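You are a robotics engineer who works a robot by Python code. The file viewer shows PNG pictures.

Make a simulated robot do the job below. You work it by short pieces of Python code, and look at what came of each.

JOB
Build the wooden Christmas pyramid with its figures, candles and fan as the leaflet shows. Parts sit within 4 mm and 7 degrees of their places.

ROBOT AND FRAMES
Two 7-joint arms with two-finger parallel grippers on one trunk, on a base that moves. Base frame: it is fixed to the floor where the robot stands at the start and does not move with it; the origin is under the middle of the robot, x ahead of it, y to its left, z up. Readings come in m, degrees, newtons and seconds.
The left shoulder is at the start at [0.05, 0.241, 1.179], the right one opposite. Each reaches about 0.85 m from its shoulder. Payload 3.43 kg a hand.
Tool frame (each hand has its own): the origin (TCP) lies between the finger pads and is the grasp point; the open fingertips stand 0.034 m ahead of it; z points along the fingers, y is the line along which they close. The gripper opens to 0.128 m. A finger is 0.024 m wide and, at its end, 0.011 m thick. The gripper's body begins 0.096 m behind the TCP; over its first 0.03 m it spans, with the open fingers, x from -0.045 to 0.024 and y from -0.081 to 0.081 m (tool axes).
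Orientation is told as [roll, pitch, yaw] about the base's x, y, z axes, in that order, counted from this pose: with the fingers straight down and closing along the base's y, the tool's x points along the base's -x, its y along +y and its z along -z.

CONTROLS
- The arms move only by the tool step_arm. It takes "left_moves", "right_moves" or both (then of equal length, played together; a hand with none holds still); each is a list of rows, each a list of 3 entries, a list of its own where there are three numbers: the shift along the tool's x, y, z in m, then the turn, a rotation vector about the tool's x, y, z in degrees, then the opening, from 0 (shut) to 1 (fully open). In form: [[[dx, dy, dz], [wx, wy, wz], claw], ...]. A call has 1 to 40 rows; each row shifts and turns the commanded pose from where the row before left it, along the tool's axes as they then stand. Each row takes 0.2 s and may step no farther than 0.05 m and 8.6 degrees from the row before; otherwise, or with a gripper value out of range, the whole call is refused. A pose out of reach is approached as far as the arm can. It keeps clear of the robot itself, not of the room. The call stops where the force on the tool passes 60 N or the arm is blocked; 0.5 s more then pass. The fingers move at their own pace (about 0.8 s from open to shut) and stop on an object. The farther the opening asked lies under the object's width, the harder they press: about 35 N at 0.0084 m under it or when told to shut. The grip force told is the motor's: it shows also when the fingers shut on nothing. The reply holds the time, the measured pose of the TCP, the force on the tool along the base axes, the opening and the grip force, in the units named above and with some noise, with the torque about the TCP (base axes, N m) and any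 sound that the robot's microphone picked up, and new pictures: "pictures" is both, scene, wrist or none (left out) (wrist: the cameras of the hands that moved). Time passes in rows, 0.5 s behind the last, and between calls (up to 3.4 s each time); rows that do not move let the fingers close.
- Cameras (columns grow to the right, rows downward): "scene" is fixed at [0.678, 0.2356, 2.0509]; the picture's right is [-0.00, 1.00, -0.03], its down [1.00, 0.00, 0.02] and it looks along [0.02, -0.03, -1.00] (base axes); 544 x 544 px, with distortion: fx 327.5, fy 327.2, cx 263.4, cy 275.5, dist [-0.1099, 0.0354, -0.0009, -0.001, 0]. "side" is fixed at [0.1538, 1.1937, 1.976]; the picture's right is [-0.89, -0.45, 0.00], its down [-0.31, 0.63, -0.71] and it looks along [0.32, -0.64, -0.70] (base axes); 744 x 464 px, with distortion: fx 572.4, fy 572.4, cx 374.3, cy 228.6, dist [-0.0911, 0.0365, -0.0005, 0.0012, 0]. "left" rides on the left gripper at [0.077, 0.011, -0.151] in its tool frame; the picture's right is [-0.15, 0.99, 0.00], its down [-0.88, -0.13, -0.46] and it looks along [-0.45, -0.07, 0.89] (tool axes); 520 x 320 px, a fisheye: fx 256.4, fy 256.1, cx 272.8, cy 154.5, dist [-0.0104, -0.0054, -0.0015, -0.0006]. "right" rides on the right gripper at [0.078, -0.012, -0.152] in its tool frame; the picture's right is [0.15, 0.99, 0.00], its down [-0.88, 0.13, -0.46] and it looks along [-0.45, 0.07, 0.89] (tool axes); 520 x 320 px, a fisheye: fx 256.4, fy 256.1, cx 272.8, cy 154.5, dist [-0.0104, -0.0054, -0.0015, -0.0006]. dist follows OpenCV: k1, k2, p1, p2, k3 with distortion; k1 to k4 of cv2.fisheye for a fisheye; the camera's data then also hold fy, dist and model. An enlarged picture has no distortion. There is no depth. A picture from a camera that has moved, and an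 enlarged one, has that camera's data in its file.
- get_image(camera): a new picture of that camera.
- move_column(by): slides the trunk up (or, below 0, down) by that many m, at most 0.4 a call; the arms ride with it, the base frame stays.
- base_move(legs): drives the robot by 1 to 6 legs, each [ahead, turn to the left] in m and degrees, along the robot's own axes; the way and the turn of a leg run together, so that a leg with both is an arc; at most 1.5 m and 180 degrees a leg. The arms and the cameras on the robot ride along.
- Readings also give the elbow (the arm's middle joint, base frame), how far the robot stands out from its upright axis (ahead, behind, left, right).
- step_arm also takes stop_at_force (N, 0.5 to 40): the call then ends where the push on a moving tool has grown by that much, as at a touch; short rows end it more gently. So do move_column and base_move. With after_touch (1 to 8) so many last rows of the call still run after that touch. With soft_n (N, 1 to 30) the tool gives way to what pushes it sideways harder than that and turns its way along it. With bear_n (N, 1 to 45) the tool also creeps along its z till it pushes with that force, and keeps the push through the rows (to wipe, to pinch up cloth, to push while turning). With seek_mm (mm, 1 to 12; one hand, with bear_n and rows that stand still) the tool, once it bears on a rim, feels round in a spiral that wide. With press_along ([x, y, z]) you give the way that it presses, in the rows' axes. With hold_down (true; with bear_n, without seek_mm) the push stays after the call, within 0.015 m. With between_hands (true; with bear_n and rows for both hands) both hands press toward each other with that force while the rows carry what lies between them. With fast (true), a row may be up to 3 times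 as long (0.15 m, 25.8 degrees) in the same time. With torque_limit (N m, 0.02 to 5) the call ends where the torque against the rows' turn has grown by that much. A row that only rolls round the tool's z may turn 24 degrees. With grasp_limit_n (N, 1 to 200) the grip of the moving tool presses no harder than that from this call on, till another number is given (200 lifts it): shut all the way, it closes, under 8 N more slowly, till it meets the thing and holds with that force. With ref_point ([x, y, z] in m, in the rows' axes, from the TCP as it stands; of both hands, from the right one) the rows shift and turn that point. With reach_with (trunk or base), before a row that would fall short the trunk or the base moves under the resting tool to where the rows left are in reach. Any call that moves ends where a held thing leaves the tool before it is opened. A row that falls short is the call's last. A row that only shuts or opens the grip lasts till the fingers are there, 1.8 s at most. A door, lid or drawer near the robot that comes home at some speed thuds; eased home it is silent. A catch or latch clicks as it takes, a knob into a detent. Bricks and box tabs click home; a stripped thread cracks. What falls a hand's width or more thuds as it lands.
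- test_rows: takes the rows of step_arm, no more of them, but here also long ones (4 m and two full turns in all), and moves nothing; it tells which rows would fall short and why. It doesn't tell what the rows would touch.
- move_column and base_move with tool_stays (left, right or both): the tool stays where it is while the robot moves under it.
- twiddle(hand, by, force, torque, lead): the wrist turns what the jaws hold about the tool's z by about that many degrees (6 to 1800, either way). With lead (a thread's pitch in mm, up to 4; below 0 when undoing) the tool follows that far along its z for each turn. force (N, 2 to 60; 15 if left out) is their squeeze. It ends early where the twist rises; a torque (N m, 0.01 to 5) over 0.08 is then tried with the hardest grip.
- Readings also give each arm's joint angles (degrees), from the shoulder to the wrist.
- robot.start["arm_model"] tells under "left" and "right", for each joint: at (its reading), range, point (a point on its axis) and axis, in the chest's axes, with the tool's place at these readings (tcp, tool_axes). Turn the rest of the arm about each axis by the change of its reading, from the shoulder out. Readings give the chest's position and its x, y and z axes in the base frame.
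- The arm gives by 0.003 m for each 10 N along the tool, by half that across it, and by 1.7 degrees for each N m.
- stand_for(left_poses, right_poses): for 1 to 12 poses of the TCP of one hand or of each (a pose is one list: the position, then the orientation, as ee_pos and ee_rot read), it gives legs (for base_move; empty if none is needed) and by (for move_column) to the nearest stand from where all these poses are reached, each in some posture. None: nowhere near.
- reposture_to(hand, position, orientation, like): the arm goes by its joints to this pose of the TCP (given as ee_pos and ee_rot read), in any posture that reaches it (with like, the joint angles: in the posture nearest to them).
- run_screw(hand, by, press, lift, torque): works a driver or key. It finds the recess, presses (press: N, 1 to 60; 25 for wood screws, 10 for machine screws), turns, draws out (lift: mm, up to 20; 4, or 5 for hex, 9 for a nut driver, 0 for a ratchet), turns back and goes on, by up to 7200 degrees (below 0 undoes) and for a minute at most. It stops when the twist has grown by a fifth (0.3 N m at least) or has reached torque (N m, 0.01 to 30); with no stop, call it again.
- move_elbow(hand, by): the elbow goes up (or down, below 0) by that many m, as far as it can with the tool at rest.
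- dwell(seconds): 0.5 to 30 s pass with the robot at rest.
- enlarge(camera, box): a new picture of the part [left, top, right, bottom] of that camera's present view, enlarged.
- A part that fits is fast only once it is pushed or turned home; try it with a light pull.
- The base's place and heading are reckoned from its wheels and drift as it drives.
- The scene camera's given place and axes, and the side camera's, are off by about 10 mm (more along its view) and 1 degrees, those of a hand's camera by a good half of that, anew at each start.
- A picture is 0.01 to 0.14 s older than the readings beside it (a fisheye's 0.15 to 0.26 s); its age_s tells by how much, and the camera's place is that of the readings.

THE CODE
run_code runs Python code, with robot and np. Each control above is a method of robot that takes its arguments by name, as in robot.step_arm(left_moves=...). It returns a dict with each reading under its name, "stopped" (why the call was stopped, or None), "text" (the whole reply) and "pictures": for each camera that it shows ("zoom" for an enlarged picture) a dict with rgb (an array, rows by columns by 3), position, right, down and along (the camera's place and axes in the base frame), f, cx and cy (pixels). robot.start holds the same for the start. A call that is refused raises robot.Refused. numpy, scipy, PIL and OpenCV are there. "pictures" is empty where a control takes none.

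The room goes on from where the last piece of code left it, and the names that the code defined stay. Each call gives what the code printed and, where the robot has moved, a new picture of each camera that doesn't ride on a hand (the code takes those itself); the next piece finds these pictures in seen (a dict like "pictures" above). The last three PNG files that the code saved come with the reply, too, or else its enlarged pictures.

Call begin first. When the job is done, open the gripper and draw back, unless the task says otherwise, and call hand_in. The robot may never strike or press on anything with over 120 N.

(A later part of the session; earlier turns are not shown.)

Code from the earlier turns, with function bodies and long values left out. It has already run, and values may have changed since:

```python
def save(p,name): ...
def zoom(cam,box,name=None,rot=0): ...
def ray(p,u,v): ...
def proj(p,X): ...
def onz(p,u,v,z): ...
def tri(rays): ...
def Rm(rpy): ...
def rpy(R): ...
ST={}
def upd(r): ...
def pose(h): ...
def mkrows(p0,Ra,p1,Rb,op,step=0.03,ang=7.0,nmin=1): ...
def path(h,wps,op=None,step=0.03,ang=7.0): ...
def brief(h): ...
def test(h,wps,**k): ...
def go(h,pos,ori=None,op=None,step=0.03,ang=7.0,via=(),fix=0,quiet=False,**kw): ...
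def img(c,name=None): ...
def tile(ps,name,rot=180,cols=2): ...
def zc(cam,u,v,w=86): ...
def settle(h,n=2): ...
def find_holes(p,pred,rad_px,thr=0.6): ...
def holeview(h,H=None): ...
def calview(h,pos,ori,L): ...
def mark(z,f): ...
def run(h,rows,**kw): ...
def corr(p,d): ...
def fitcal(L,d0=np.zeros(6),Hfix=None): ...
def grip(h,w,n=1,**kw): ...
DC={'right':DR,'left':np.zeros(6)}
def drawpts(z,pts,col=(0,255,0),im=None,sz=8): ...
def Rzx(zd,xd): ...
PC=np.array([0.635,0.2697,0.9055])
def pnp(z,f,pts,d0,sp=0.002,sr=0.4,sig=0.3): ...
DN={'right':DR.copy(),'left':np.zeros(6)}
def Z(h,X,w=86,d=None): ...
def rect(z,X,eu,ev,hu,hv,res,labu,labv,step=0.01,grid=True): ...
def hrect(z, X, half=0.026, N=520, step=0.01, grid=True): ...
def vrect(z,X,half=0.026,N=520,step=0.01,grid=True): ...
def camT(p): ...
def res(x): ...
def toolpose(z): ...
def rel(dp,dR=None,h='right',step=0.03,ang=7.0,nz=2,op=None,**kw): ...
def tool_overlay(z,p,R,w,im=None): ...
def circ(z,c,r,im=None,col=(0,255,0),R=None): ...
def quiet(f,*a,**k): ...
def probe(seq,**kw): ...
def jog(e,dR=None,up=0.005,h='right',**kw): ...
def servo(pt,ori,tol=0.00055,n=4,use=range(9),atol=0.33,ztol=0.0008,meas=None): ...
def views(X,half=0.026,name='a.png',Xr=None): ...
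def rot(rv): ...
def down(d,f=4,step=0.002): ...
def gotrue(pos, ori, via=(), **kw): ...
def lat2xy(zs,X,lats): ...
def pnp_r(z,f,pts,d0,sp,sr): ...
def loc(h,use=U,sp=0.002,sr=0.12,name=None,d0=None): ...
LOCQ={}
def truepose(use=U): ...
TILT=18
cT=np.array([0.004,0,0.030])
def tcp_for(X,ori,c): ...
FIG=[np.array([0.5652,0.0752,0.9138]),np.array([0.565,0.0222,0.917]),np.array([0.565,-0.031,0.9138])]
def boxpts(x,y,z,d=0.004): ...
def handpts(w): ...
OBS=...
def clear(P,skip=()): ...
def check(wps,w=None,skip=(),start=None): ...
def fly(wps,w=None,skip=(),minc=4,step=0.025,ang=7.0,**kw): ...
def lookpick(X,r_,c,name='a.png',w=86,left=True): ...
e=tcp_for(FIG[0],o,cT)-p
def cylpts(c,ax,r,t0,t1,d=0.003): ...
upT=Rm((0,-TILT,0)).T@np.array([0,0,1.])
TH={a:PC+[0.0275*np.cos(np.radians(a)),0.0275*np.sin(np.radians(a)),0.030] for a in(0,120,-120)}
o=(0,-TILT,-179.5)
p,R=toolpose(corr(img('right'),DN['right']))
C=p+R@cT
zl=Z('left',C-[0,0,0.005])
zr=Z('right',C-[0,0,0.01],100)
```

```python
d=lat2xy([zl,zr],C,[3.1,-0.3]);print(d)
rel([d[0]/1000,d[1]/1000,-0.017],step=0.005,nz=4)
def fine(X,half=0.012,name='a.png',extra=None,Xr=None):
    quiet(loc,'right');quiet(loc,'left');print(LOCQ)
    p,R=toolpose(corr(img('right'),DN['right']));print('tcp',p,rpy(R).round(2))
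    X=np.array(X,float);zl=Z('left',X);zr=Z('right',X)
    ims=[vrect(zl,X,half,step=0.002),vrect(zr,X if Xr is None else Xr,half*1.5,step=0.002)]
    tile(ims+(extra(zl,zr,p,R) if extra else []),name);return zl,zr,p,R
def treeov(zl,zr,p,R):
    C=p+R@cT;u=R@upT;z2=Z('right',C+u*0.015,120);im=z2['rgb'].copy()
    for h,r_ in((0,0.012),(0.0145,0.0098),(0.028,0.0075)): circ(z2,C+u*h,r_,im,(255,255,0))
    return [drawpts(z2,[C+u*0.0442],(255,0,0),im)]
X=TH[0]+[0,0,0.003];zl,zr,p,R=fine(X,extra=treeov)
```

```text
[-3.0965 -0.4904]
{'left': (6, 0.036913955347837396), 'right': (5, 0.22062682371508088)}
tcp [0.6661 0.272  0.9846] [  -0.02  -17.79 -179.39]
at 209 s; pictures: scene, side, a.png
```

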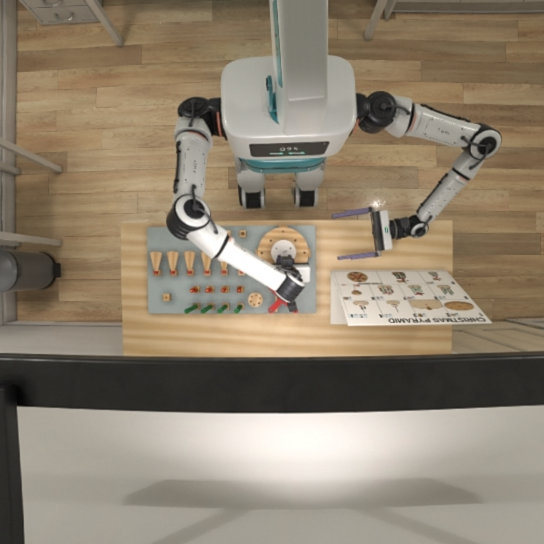

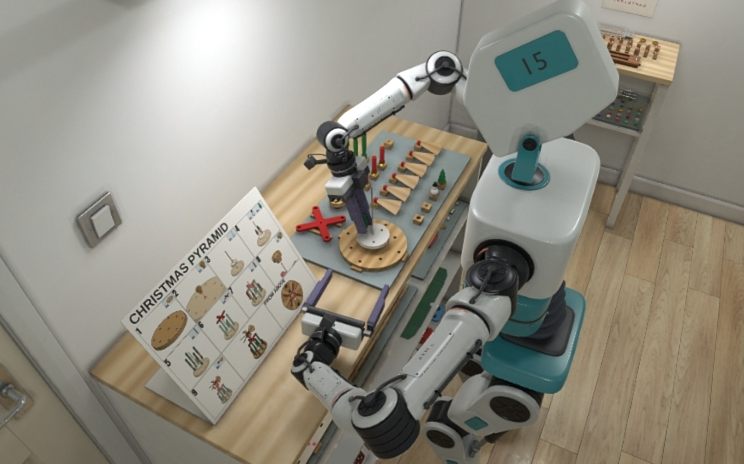

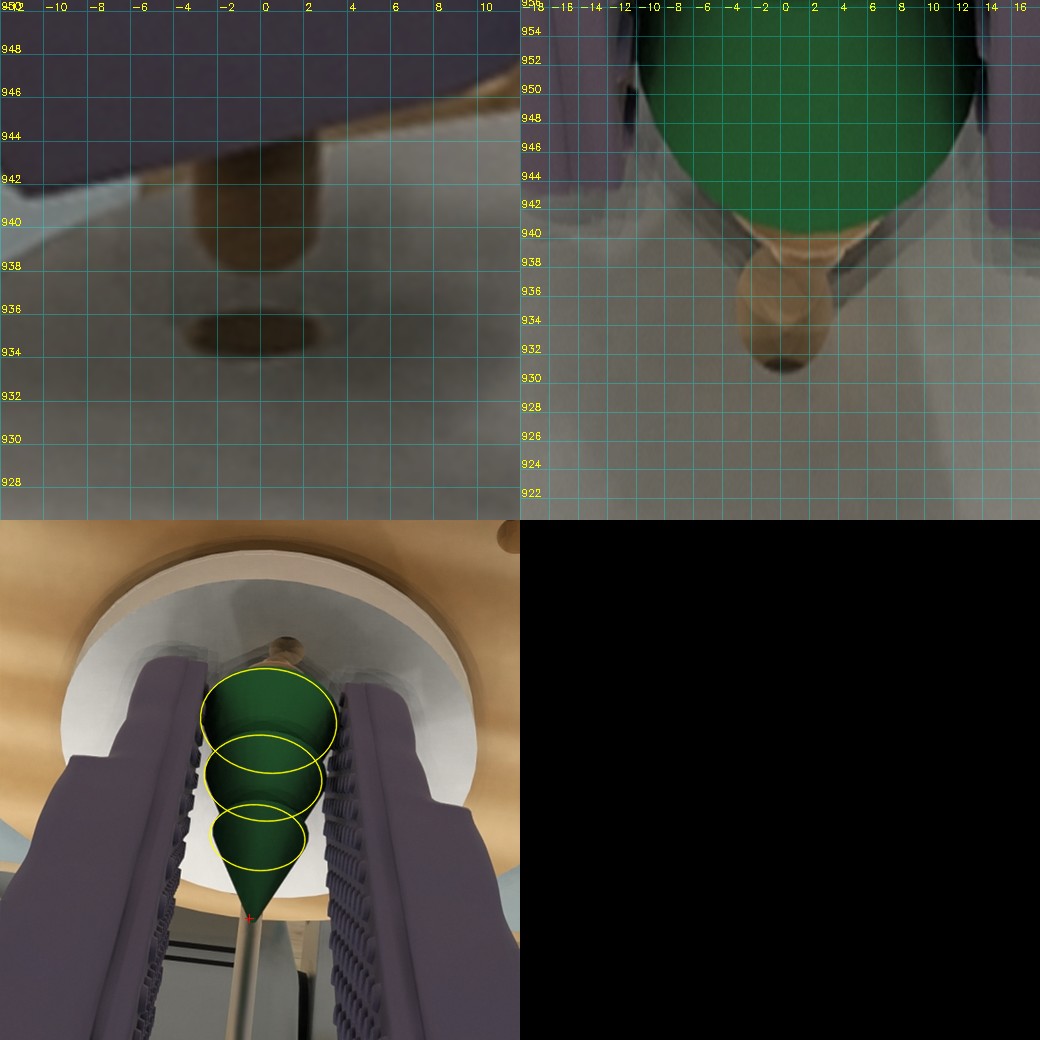

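```python
d=lat2xy([zl,zr],X,[-0.2,-1.7]);print(d)
rel([d[0]/1000,d[1]/1000,0],nz=4);print(brief('right'))
zl,zr,p,R=fine(X)
```

```text
[ 0.7204 -1.6458]
right p=[0.6661, 0.2687, 0.9842] r=[0.0, -17.8, -179.4] F=[1.0, 1.0, 0.1] op=0.0227 g=12.9 q=[114.4, 3.9, -122.2, 73.3, -40.9, 81.3, 53.5] chest=[0.2285, 0.2719, 1.1779]
{'left': (6, 0.035748304860409814), 'right': (5, 0.1778355789401387)}
tcp [0.6672 0.2698 0.9847] [  -0.04  -17.83 -179.41]
at 210 s; pictures: scene, side, a.png
```

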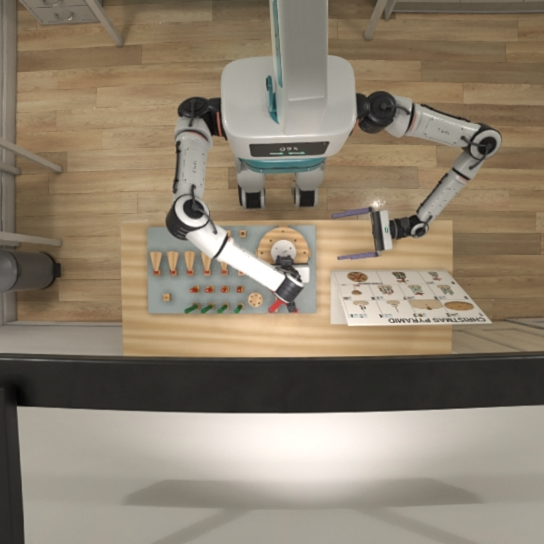

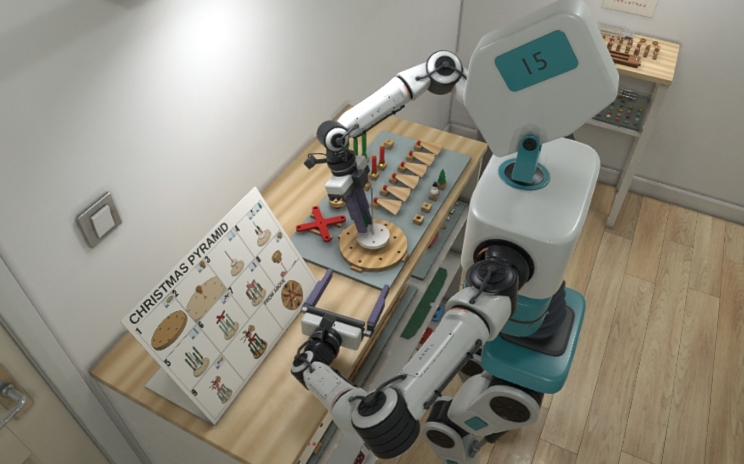

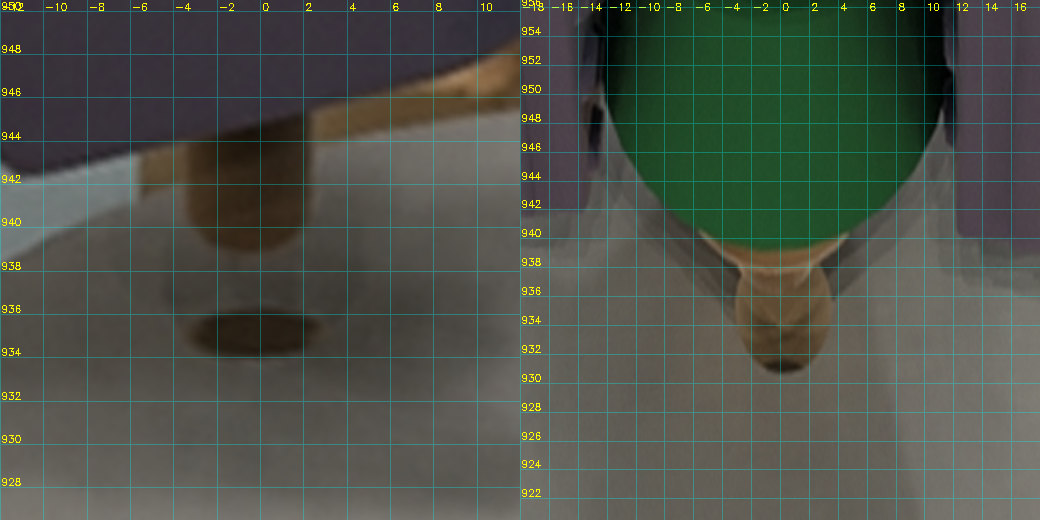

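```python
r=down(0.014,f=3,step=0.0015)
zl,zr,p,R=fine(X,half=0.02)
```

```text
right p=[0.6676, 0.2675, 0.9739] r=[0.0, -17.8, -179.4] F=[0.4, -0.1, 2.9] op=0.0227 g=13.7 q=[113.2, 3.7, -122.8, 73.3, -41.7, 80.1, 53.4] chest=[0.2284, 0.2719, 1.1779] [-0.01, 0.0, -0.02]
{'left': (6, 0.04268166711464476), 'right': (4, 0.11733256939654463)}
tcp [0.668  0.2694 0.972 ] [  -0.07  -17.84 -179.36]
at 213 s; pictures: scene, side, a.png
```

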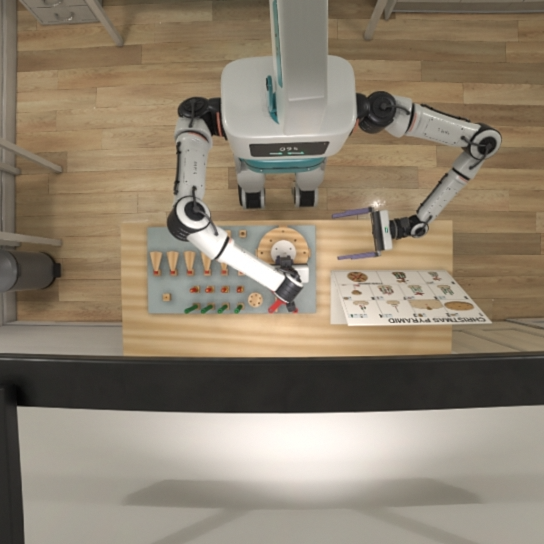

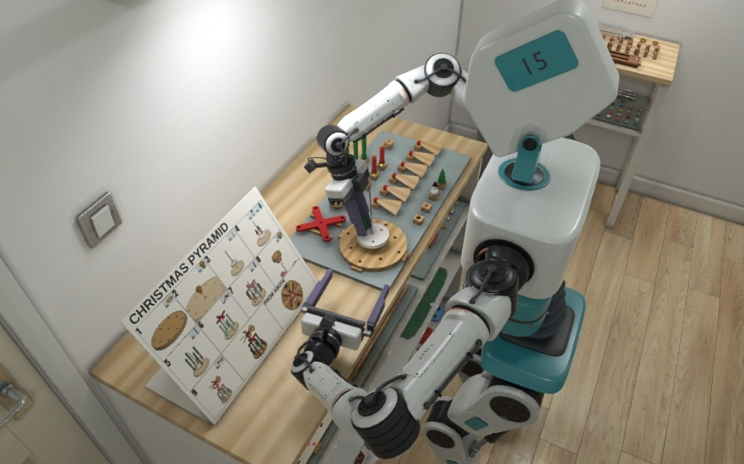

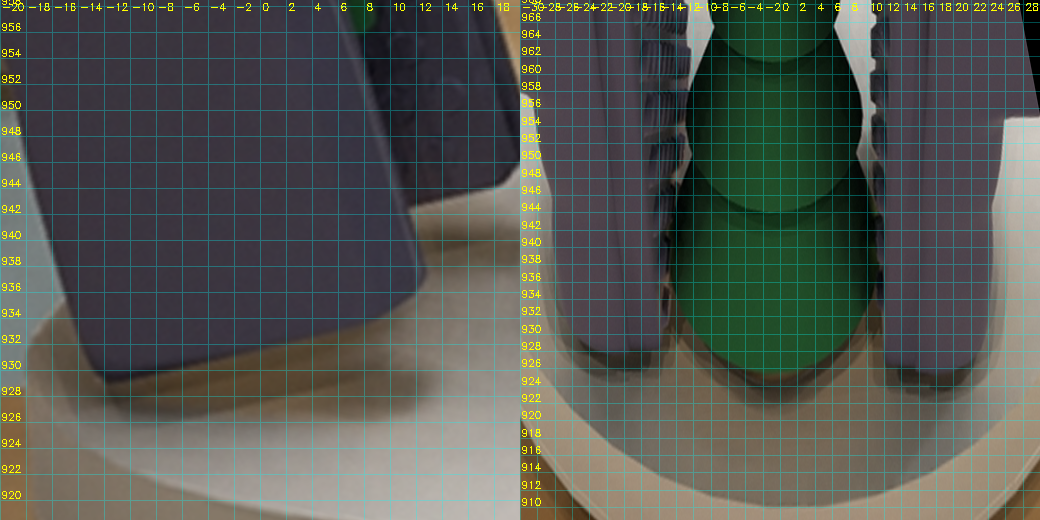

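```python
grip('right',0.034);HELD=None
rel([0.003,0,0.07],step=0.012,nz=2);print(brief('right'))
OBS['t0']=(TH[0][0],TH[0][1],0.012,0.9,0.988)
quiet(loc,'left');zl=Z('left',TH[0]+[-0.02,0,0.02],110);a=vrect(zl,TH[0]+[-0.02,0,0.02],0.052)
o=(0,-TILT,-90)
cS=np.array([0.003,0,0.0275])
fly([((0.70,0.20,1.11),(0,-TILT,-135)),((0.60,0.10,1.08),o),(tcp_for(FIG[1]+[0,0,0.058],o,cS),o)],w=0.034)
DN['right']=DC['right'].copy()
zr=Z('right',FIG[1]+[0,0,0.015],86);zl=Z('left',FIG[1]+[0,0,0.015])
tile([a,vrect(zl,FIG[1]+[0,0,0.015],0.039,step=0.005),circ(zr,FIG[1],0.011)],'a.png',cols=3)
```

```text
right p=[0.6711, 0.2673, 1.0436] r=[-0.1, -17.8, -179.4] F=[-0.1, -0.1, 0.9] op=0.0335 g=0.1 q=[119.2, 3.8, -120.2, 69.9, -37.7, 88.0, 52.6] chest=[0.2286, 0.272, 1.1784]
clear [(np.float64(10.1), 'shaft'), (np.float64(53.8), 'shaft'), (np.float64(12.2), 'f1')]
right p=[0.5642, 0.0308, 1.0021] r=[-0.1, -18.4, -90.0] F=[0.3, -0.1, 0.0] op=0.0335 g=0.1 q=[127.1, 45.3, -120.4, 130.3, -75.7, 90.3, -13.1] chest=[0.2297, 0.272, 1.1789]
at 220 s; pictures: scene, side, a.png
```

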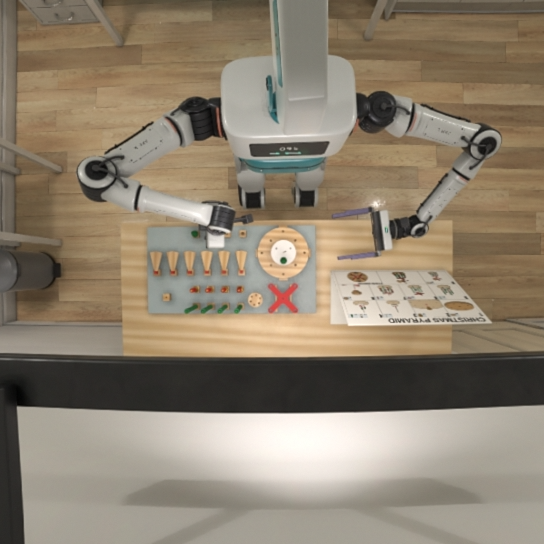

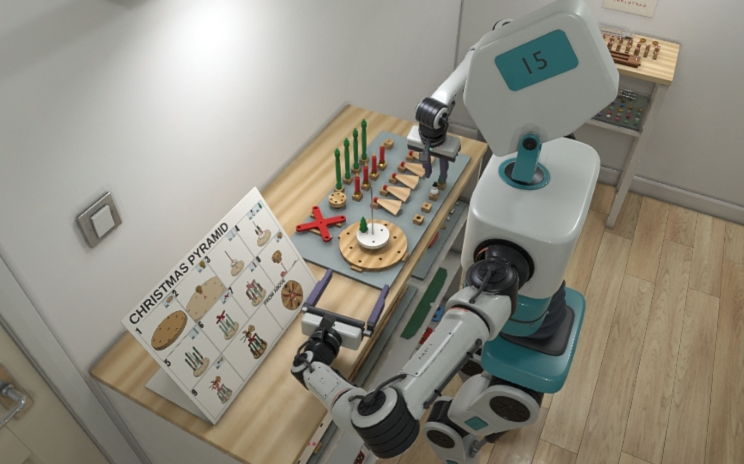

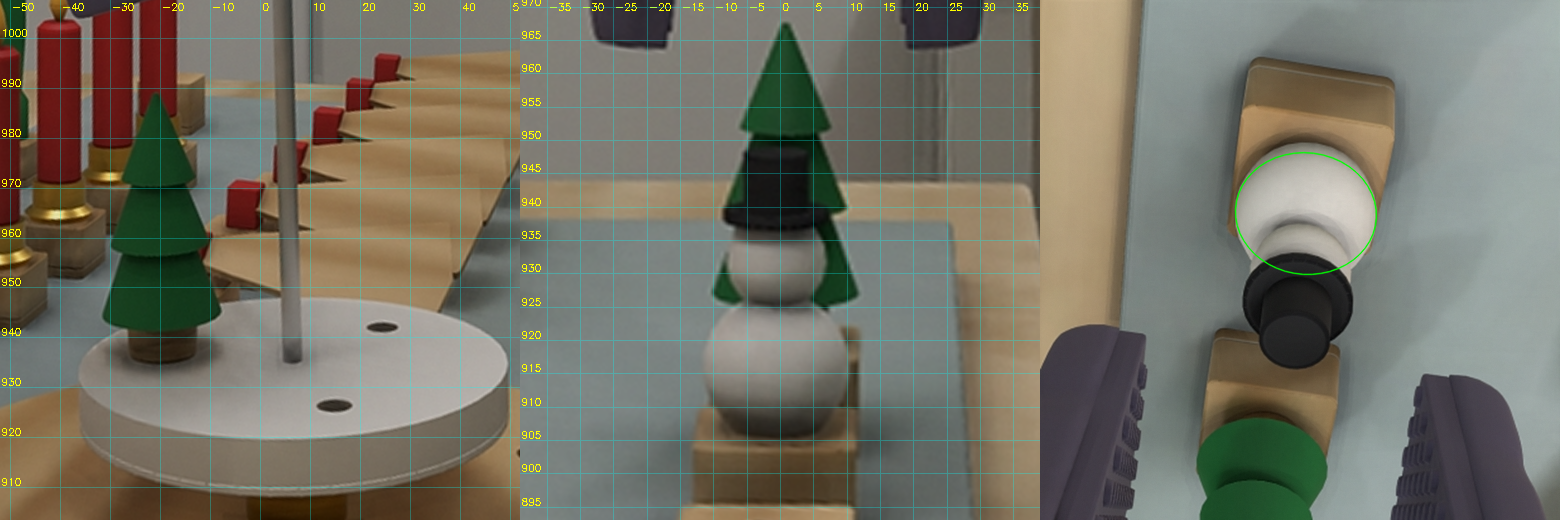

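```python
cS=np.array([0.003,0,0.029]);FIG[1]=np.array([0.5653,0.0222,0.9162])
def toolnow(): return toolpose(corr(img('right'),DN['right']))
def descend(X,o,c,first=0.012):
    p,R=toolnow();e=tcp_for(X,o,c)-p;print('e',e)
    rel([e[0],e[1],0],Rm(o)@R.T,nz=1)
    r=rel([0,0,e[2]+first],step=0.01,nz=0,stop_at_force=4)
    if r['stopped']: raise RuntimeError('touch')
    settle('right',2)
    p,R=toolnow();e=tcp_for(X,o,c)-p;print('e',e)
    r=rel([0,0,e[2]],step=0.004,nz=0,stop_at_force=4);settle('right',3);print(brief('right'))
descend(FIG[1],o,cS)
zr,C=lookpick(FIG[1],0.011,cS)
```

```text
e [ 0.0024 -0.0035 -0.057 ]
e [-0.0005  0.0015 -0.013 ]
right p=[0.5658, 0.0261, 0.9439] r=[-0.1, -18.3, -89.9] F=[-0.7, -0.1, 0.1] op=0.0335 g=0.0 q=[120.4, 44.3, -125.7, 131.0, -84.9, 84.4, -9.9] chest=[0.2295, 0.2729, 1.1769]
contact pt [0.5644 0.0203 0.9151] rpy [ -0.03 -18.21 -90.08]
at 225 s; pictures: scene, side, a.png
```

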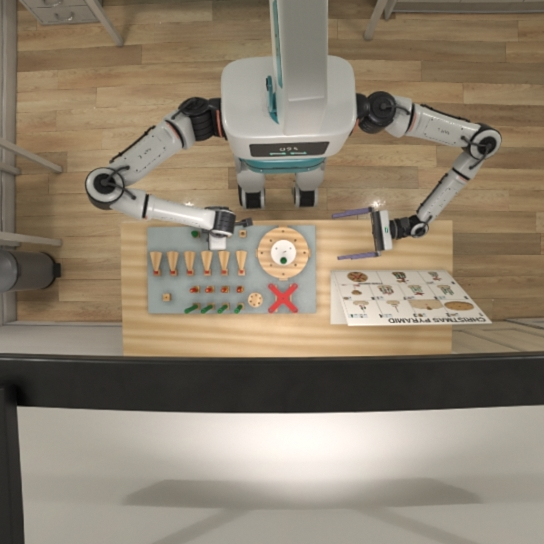

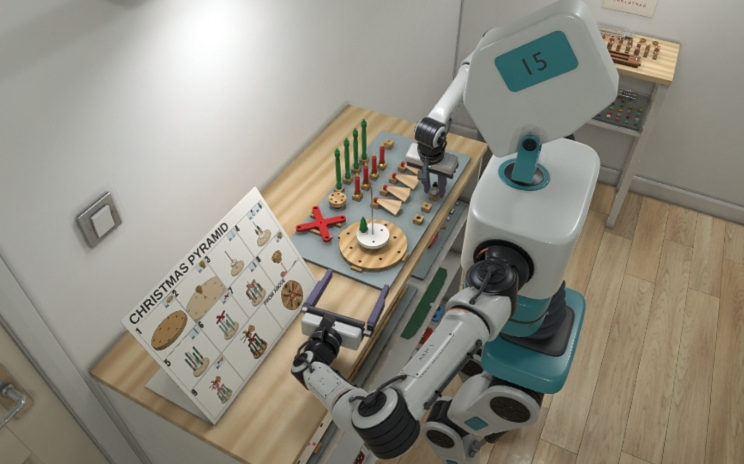

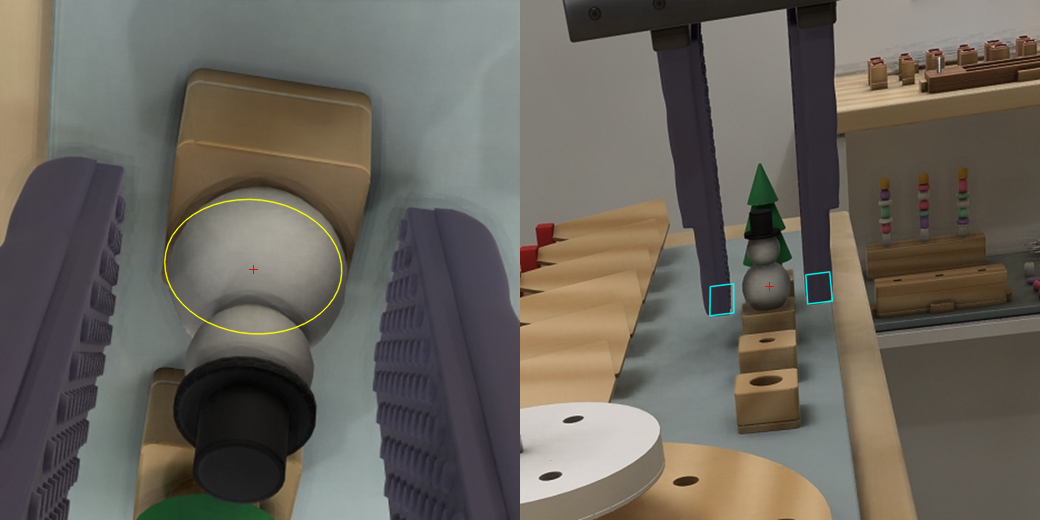

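```python
rel([0,0.001,0.0015],nz=3)
quiet(loc,'left');zl=Z('left',FIG[1]);a=vrect(zl,FIG[1]+[0,0.011,0],0.03,step=0.002)
grip('right',0.0,1,grasp_limit_n=15);settle('right',3);print(brief('right'))
zl=Z('left',FIG[1]);b=vrect(zl,FIG[1]+[0,0.011,0],0.03,step=0.002)
tile([a,b],'a.png')
r=rel([0,0,0.016],step=0.003,nz=0,stop_at_force=8);print(brief('right'))
if not r['stopped']:
    rel([0,0,0.04],step=0.015,nz=3);print(brief('right'))
    zr,C=lookpick(FIG[1]+[0,0,0.056],0.011,cS,name='b.png')
```

```text
right p=[0.5648, 0.0268, 0.9466] r=[-0.1, -18.3, -90.0] F=[1.1, -0.3, 0.5] op=0.0204 g=13.5 q=[120.6, 44.2, -125.4, 130.9, -84.5, 84.6, -9.9] chest=[0.2295, 0.2729, 1.1769]
right p=[0.5657, 0.0264, 0.9601] r=[-0.1, -18.2, -90.0] F=[0.4, -0.5, 0.4] op=0.0204 g=14.2 q=[122.3, 44.8, -124.1, 130.8, -82.3, 86.1, -11.0] chest=[0.2294, 0.273, 1.1769]
right p=[0.5657, 0.0266, 1.0007] r=[-0.1, -18.4, -90.0] F=[-0.4, 1.0, 0.8] op=0.0204 g=13.6 q=[127.6, 45.8, -121.0, 130.1, -75.8, 90.3, -13.8] chest=[0.2295, 0.2729, 1.1774]
contact pt [0.5656 0.0227 0.9738] rpy [ -0.11 -18.34 -89.94]
at 231 s; pictures: scene, side, a.png, b.png
```

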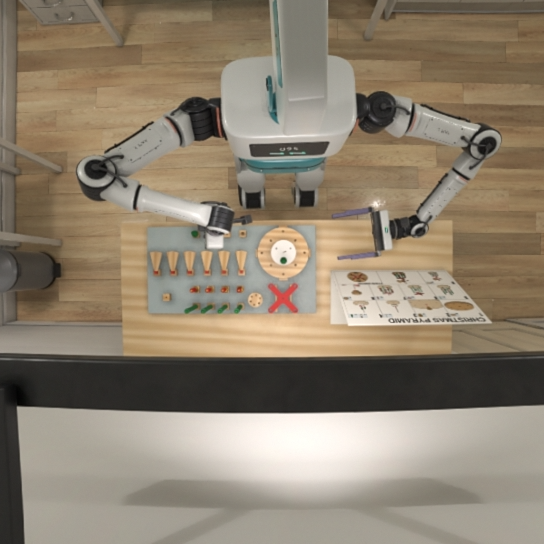

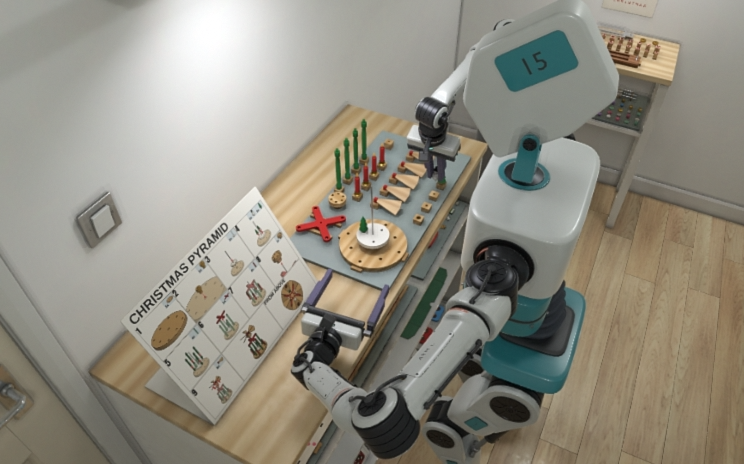

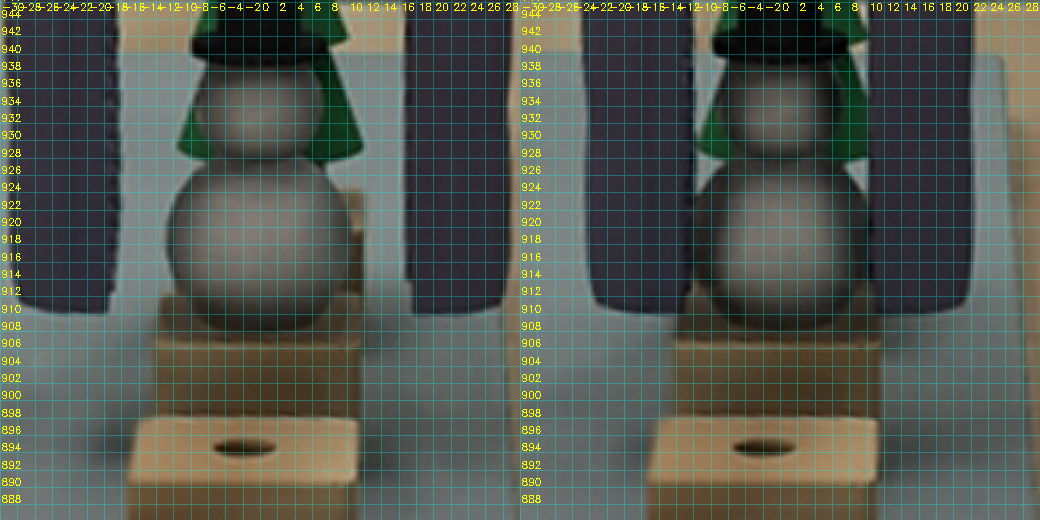

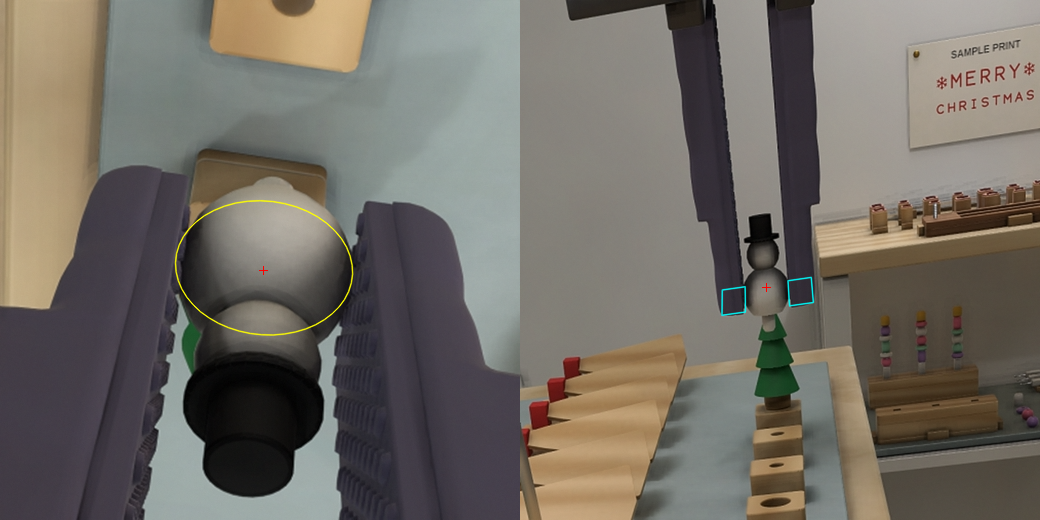

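```python
del OBS['f1']
HELD=np.vstack([cylpts(cS,upT,0.011,-0.011,0.034),cylpts(cS,upT,0.003,-0.02,0)])
o=(0,-TILT,55)
fly([((0.60,0.12,1.04),(0,-TILT,-30)),((0.61,0.20,1.03),o),(tcp_for(TH[-120]+[0,0,0.035],o,cS),o)])
loc('right',name='b.png');loc('left')
p,R=toolnow();C=p+R@cS;print(C,rpy(R))
X=TH[-120]+[0,0,0.012]
zl=Z('left',X);zr=Z('right',X,86)
tile([vrect(zl,X,0.02,step=0.002),vrect(zr,X,0.026,step=0.002),zl['rgb'],zr['rgb']],'a.png')
```

```text
clear [(np.float64(27.9), 'f2'), (np.float64(42.9), 'shaft'), (np.float64(7.4), 'shaft')]
   >> heard: thud | stopped in row 6 (right hand): the held thing left the tool; the commanded pose is now the measured one
STOPPED stopped in row 6 (right hand): the held thing left the tool; the commanded pose is now the measured one
Traceback (most recent call last):
  File "code50", line 5, in <module>
    fly([((0.60,0.12,1.04),(0,-TILT,-30)),((0.61,0.20,1.03),o),(tcp_for(TH[-120]+[0,0,0.035],o,cS),o)])
    ~~~^^^^^^^^^^^^^^^^^^^^^^^^^^^^^^^^^^^^^^^^^^^^^^^^^^^^^^^^^^^^^^^^^^^^^^^^^^^^^^^^^^^^^^^^^^^^^^^^
  File "code40", line 61, in fly
    if r['stopped']: raise RuntimeError(r['stopped'])
                     ^^^^^^^^^^^^^^^^^^^^^^^^^^^^^^^^
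RuntimeError: stopped in row 6 (right hand): the held thing left the tool; the commanded pose is now the measured one
at 233 s; pictures: scene, side
```

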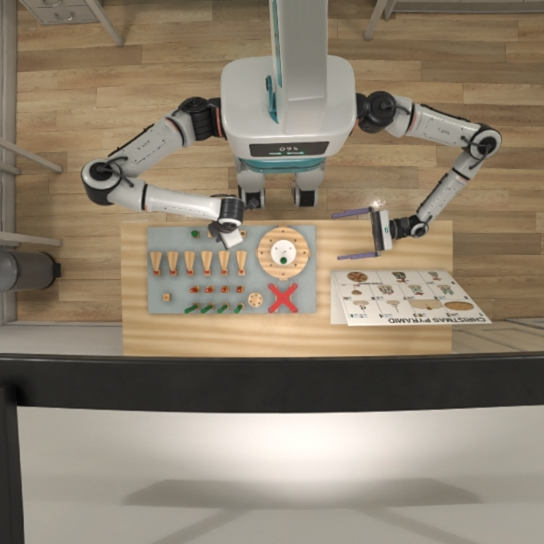

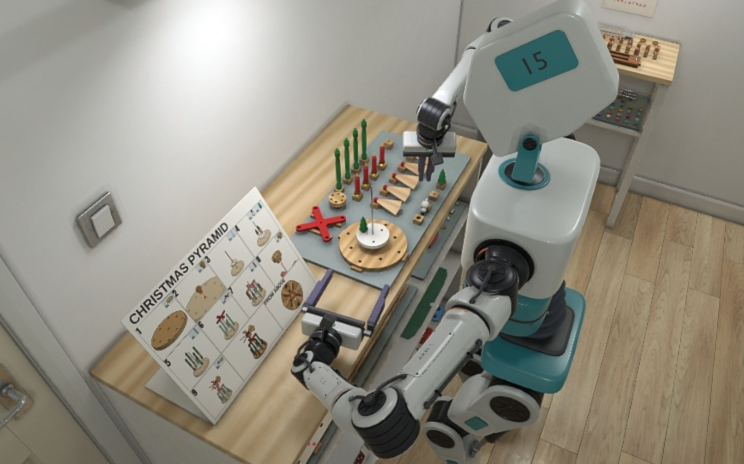

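```python
HELD=None
print(brief('right'));upd(robot.dwell(seconds=2));print(brief('right'))
X=np.array([0.575,0.07,0.91])
quiet(loc,'left');zl=Z('left',X);zr=Z('right',X,120)
tile([zl,zr,zoom('side',[400,180,460,230])['rgb'][:,100:620],img('right')],'a.png',rot=0)
```

```text
right p=[0.58, 0.0648, 1.0197] r=[0.0, -17.7, -64.6] F=[-0.2, 0.6, 0.0] op=0.0089 g=0.1 q=[127.1, 41.3, -114.9, 130.7, -77.8, 88.7, -32.6] chest=[0.2295, 0.2733, 1.1784]
right p=[0.5811, 0.0663, 1.0185] r=[0.0, -17.7, -64.6] F=[0.2, 0.4, -0.4] op=0.0 g=27.6 q=[127.1, 41.2, -114.9, 130.7, -77.8, 88.7, -32.5] chest=[0.2296, 0.2735, 1.1784]
at 235 s; pictures: scene, side, a.png
```

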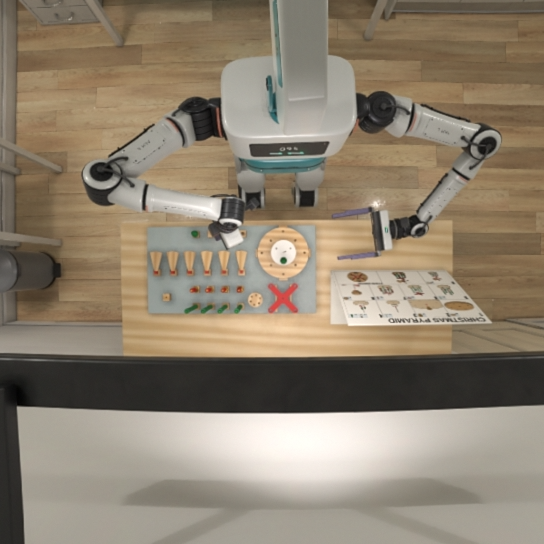

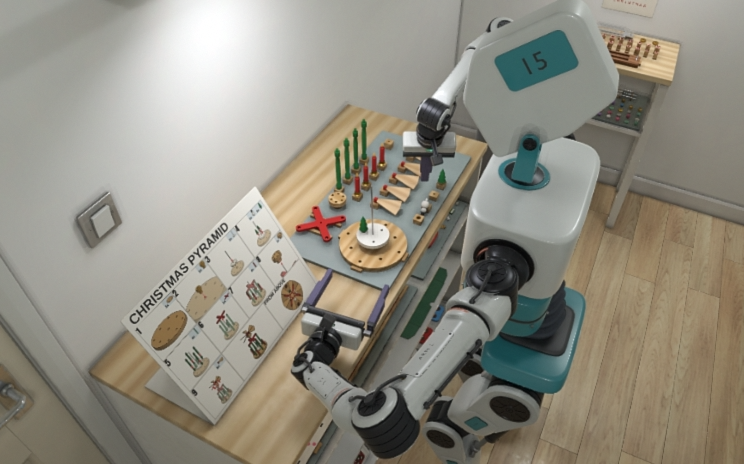

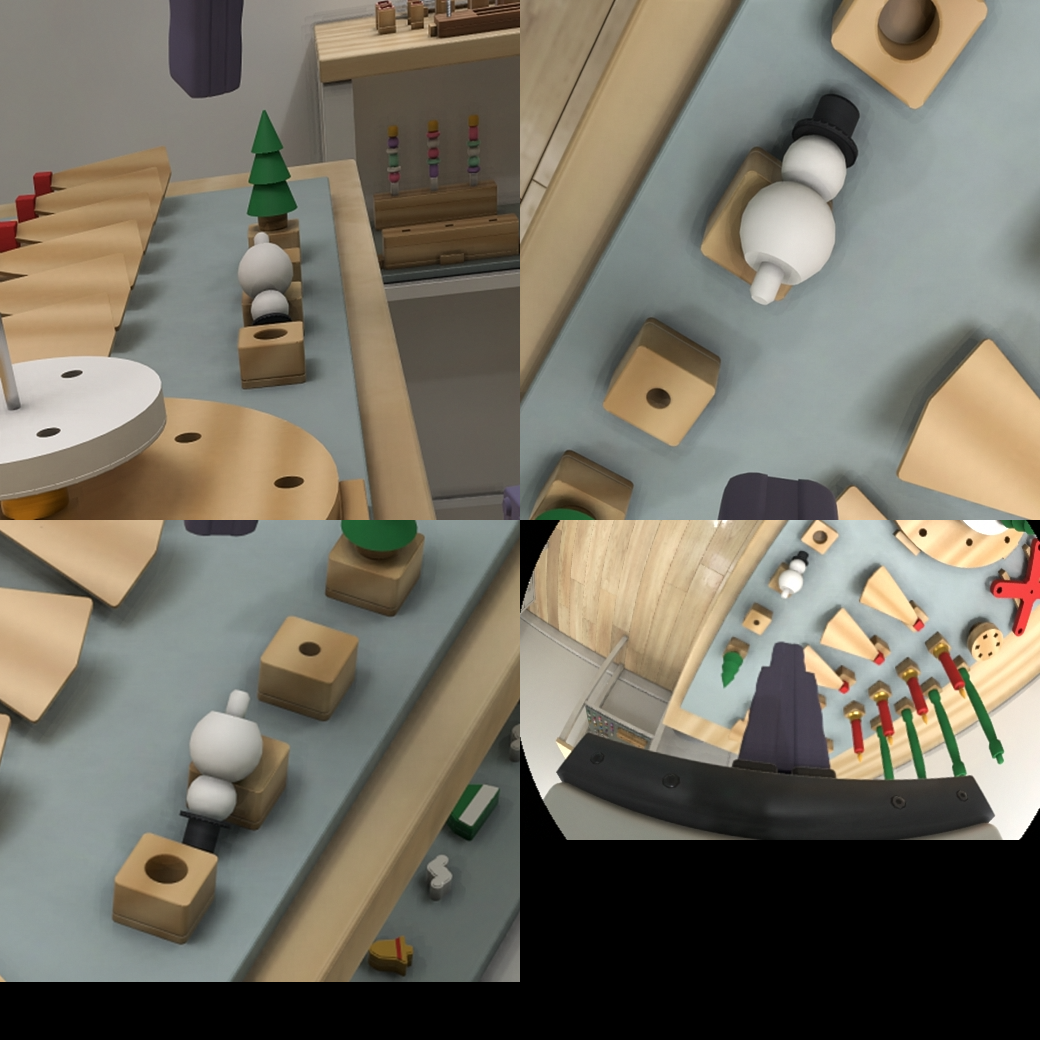

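```python
OBS['sn']=(0.568,0.08,0.03,0.8,0.935)
fly([((0.60,0.08,1.03),(0,0,0))],w=0.06)
loc('right');loc('left')
X=np.array([0.568,0.08,0.912])
zr=Z('right',X);zl=Z('left',X)
fly([((0.66,0.08,1.035),(0,-35,0))],w=0.128) if False else None
tile([hrect(zr,[0.568,0.08,0.9165],0.039,step=0.005),vrect(zl,[0.568,0.072,0.915],0.026,step=0.005),zr['rgb'],zl['rgb']],'a.png')
```

```text
clear [(np.float64(46.8), 'sn')]
right p=[0.5983, 0.0788, 1.0294] r=[-0.3, -0.2, 0.1] F=[0.0, -0.1, -0.4] op=0.0598 g=0.1 q=[119.3, 51.0, -106.3, 122.3, -71.3, 86.6, -110.9] chest=[0.2294, 0.2726, 1.1795]
loc right: n=7 rms=0.07px d=[-1.9 -0.7  0.6] [-0.05  0.   -0.09]
loc left: n=6 rms=0.04px d=[-0.4  0.3 -0.5] [-0.01 -0.   -0.01]
at 238 s; pictures: scene, side, a.png
```

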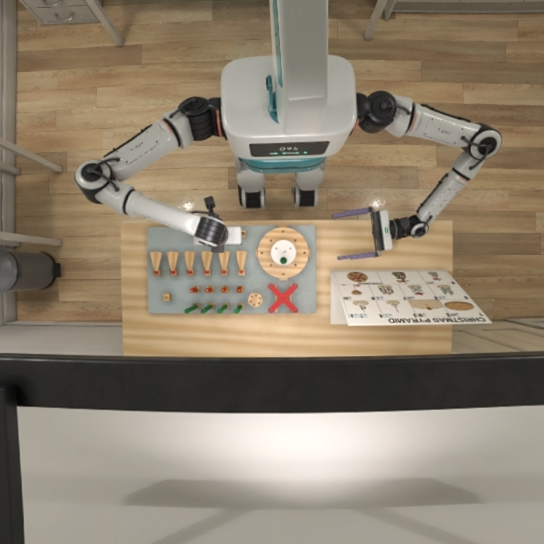

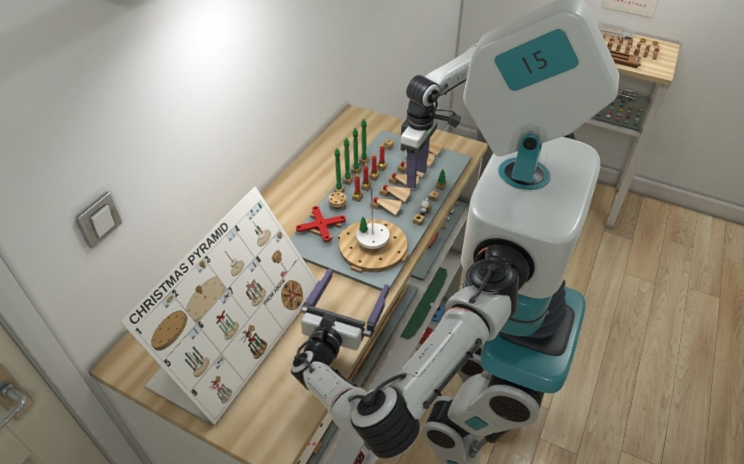

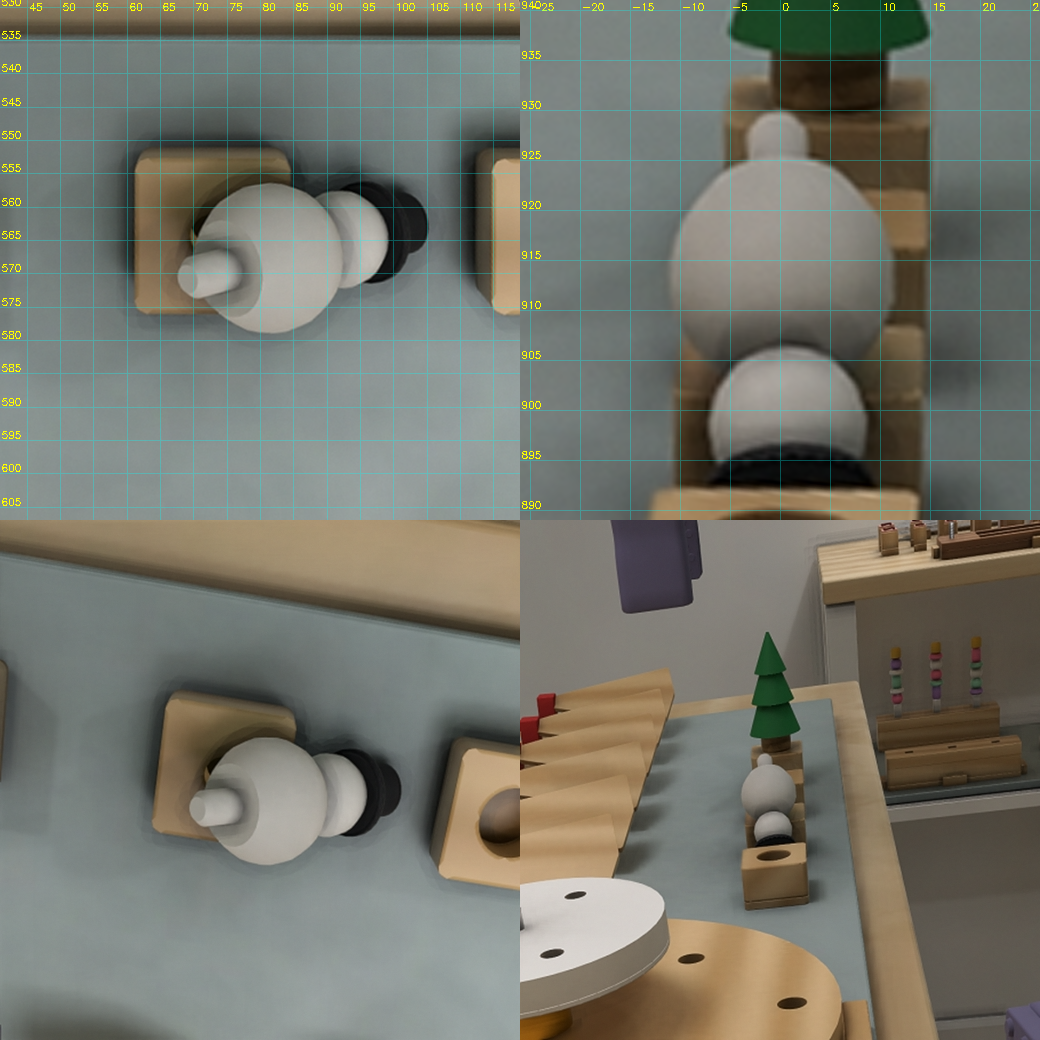

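```python
SN=np.array([0.5677,0.0813,0.9165]);c1=np.array([0,0,0.0263]);o=(0,-8,-90)
fly([((0.58,0.08,1.02),o),(tcp_for(SN+[0,0,0.04],o,c1),o)],w=0.034)
DN['right']=DC['right'].copy()
descend(SN+[0,0,0.002],o,c1,first=0.01)
zr,C=lookpick(SN,0.011,c1)
quiet(loc,'left');zl=Z('left',SN);save(vrect(zl,SN+[0,0.012,0],0.03,step=0.002),'b.png')
```

```text
clear [(np.float64(49.1), 'sn'), (np.float64(11.8), 'sn')]
right p=[0.5686, 0.0864, 0.9835] r=[-0.3, -7.8, -89.7] F=[-0.1, -0.1, 1.5] op=0.0339 g=0.0 q=[124.2, 42.2, -119.2, 128.4, -74.1, 79.3, -11.8] chest=[0.2297, 0.2718, 1.1778]
e [-0.0022 -0.0011 -0.0397]
e [ 0.0025 -0.0023 -0.0089]
right p=[0.5658, 0.0853, 0.9457] r=[0.2, -7.9, -90.3] F=[-0.1, 0.9, -0.1] op=0.0339 g=0.1 q=[120.2, 41.0, -123.1, 129.9, -81.0, 74.6, -7.9] chest=[0.2286, 0.2735, 1.1793]
contact pt [0.5659 0.0829 0.919 ] rpy [  0.22  -7.88 -90.34]
at 246 s; pictures: scene, side, a.png, b.png
```

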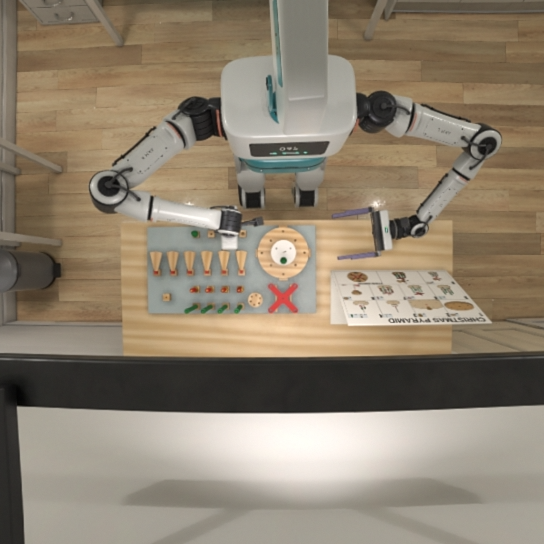

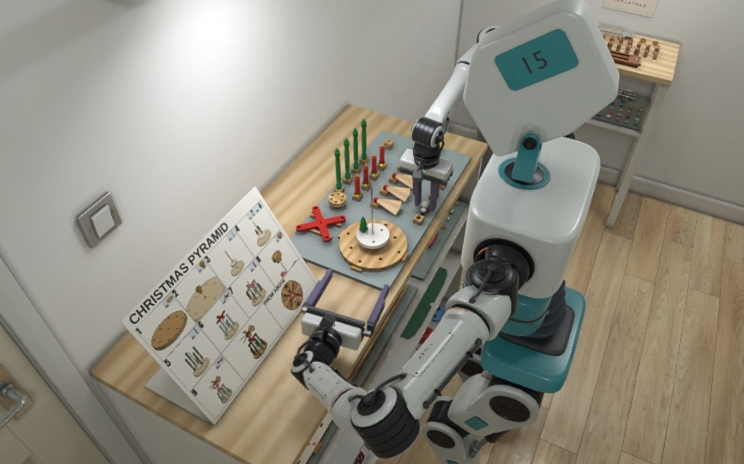

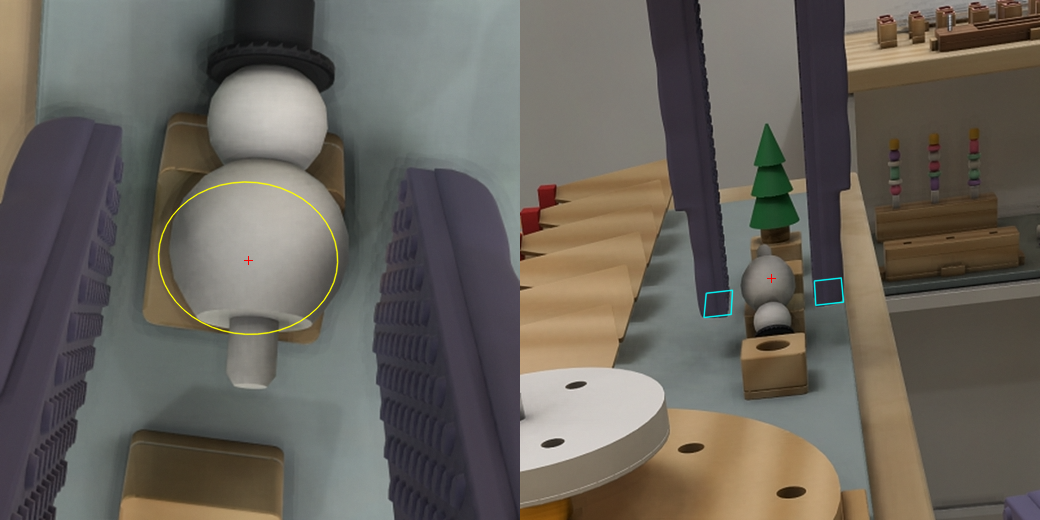

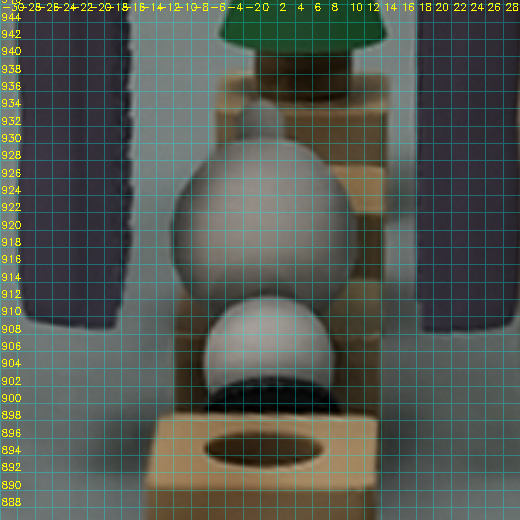

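```python
rel([0.0012,0,-0.002],nz=3);print(brief('right'))
zl=Z('left',SN);a=vrect(zl,SN+[0,0.012,0],0.03,step=0.002)
grip('right',0.0,1,grasp_limit_n=12);settle('right',3);print(brief('right'))
def toolzoom(c,w=86):
    p,R=toolnow();return Z('right',p+R@c,w)
uvfix=proj(corr(img('right'),DN['right']),toolnow()[0]+toolnow()[1]@c1)[0]
def fixzoom(): return zc('right',*uvfix,86)
z0=fixzoom()
r=rel([0,0,0.004],step=0.002,nz=0,stop_at_force=6);settle('right');print(brief('right'))
z1=fixzoom();upd(robot.dwell(seconds=6));z2=fixzoom();print(brief('right'))
tile([a,z0,z1,z2],'a.png',rot=0)
```

```text
right p=[0.5672, 0.0844, 0.9435] r=[0.2, -7.8, -90.2] F=[-0.2, 0.2, 0.2] op=0.0339 g=0.1 q=[119.8, 41.1, -123.3, 129.7, -81.5, 74.4, -8.1] chest=[0.2286, 0.2736, 1.1793]
right p=[0.567, 0.0845, 0.9437] r=[0.2, -7.8, -90.2] F=[-0.5, 0.3, 0.2] op=0.0205 g=9.7 q=[119.8, 41.1, -123.3, 129.7, -81.4, 74.4, -8.1] chest=[0.2286, 0.2735, 1.1793]
right p=[0.5664, 0.0835, 0.9463] r=[0.2, -7.8, -90.2] F=[-0.5, -0.4, -0.7] op=0.0205 g=8.9 q=[120.2, 41.3, -123.0, 129.9, -81.0, 74.7, -8.1] chest=[0.2286, 0.2735, 1.1793]
right p=[0.5663, 0.0835, 0.9462] r=[0.2, -7.8, -90.2] F=[1.9, 1.4, 0.7] op=0.0205 g=9.6 q=[120.2, 41.3, -123.0, 129.9, -81.0, 74.7, -8.1] chest=[0.2286, 0.2735, 1.1793]
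at 257 s; pictures: scene, side, a.png
```

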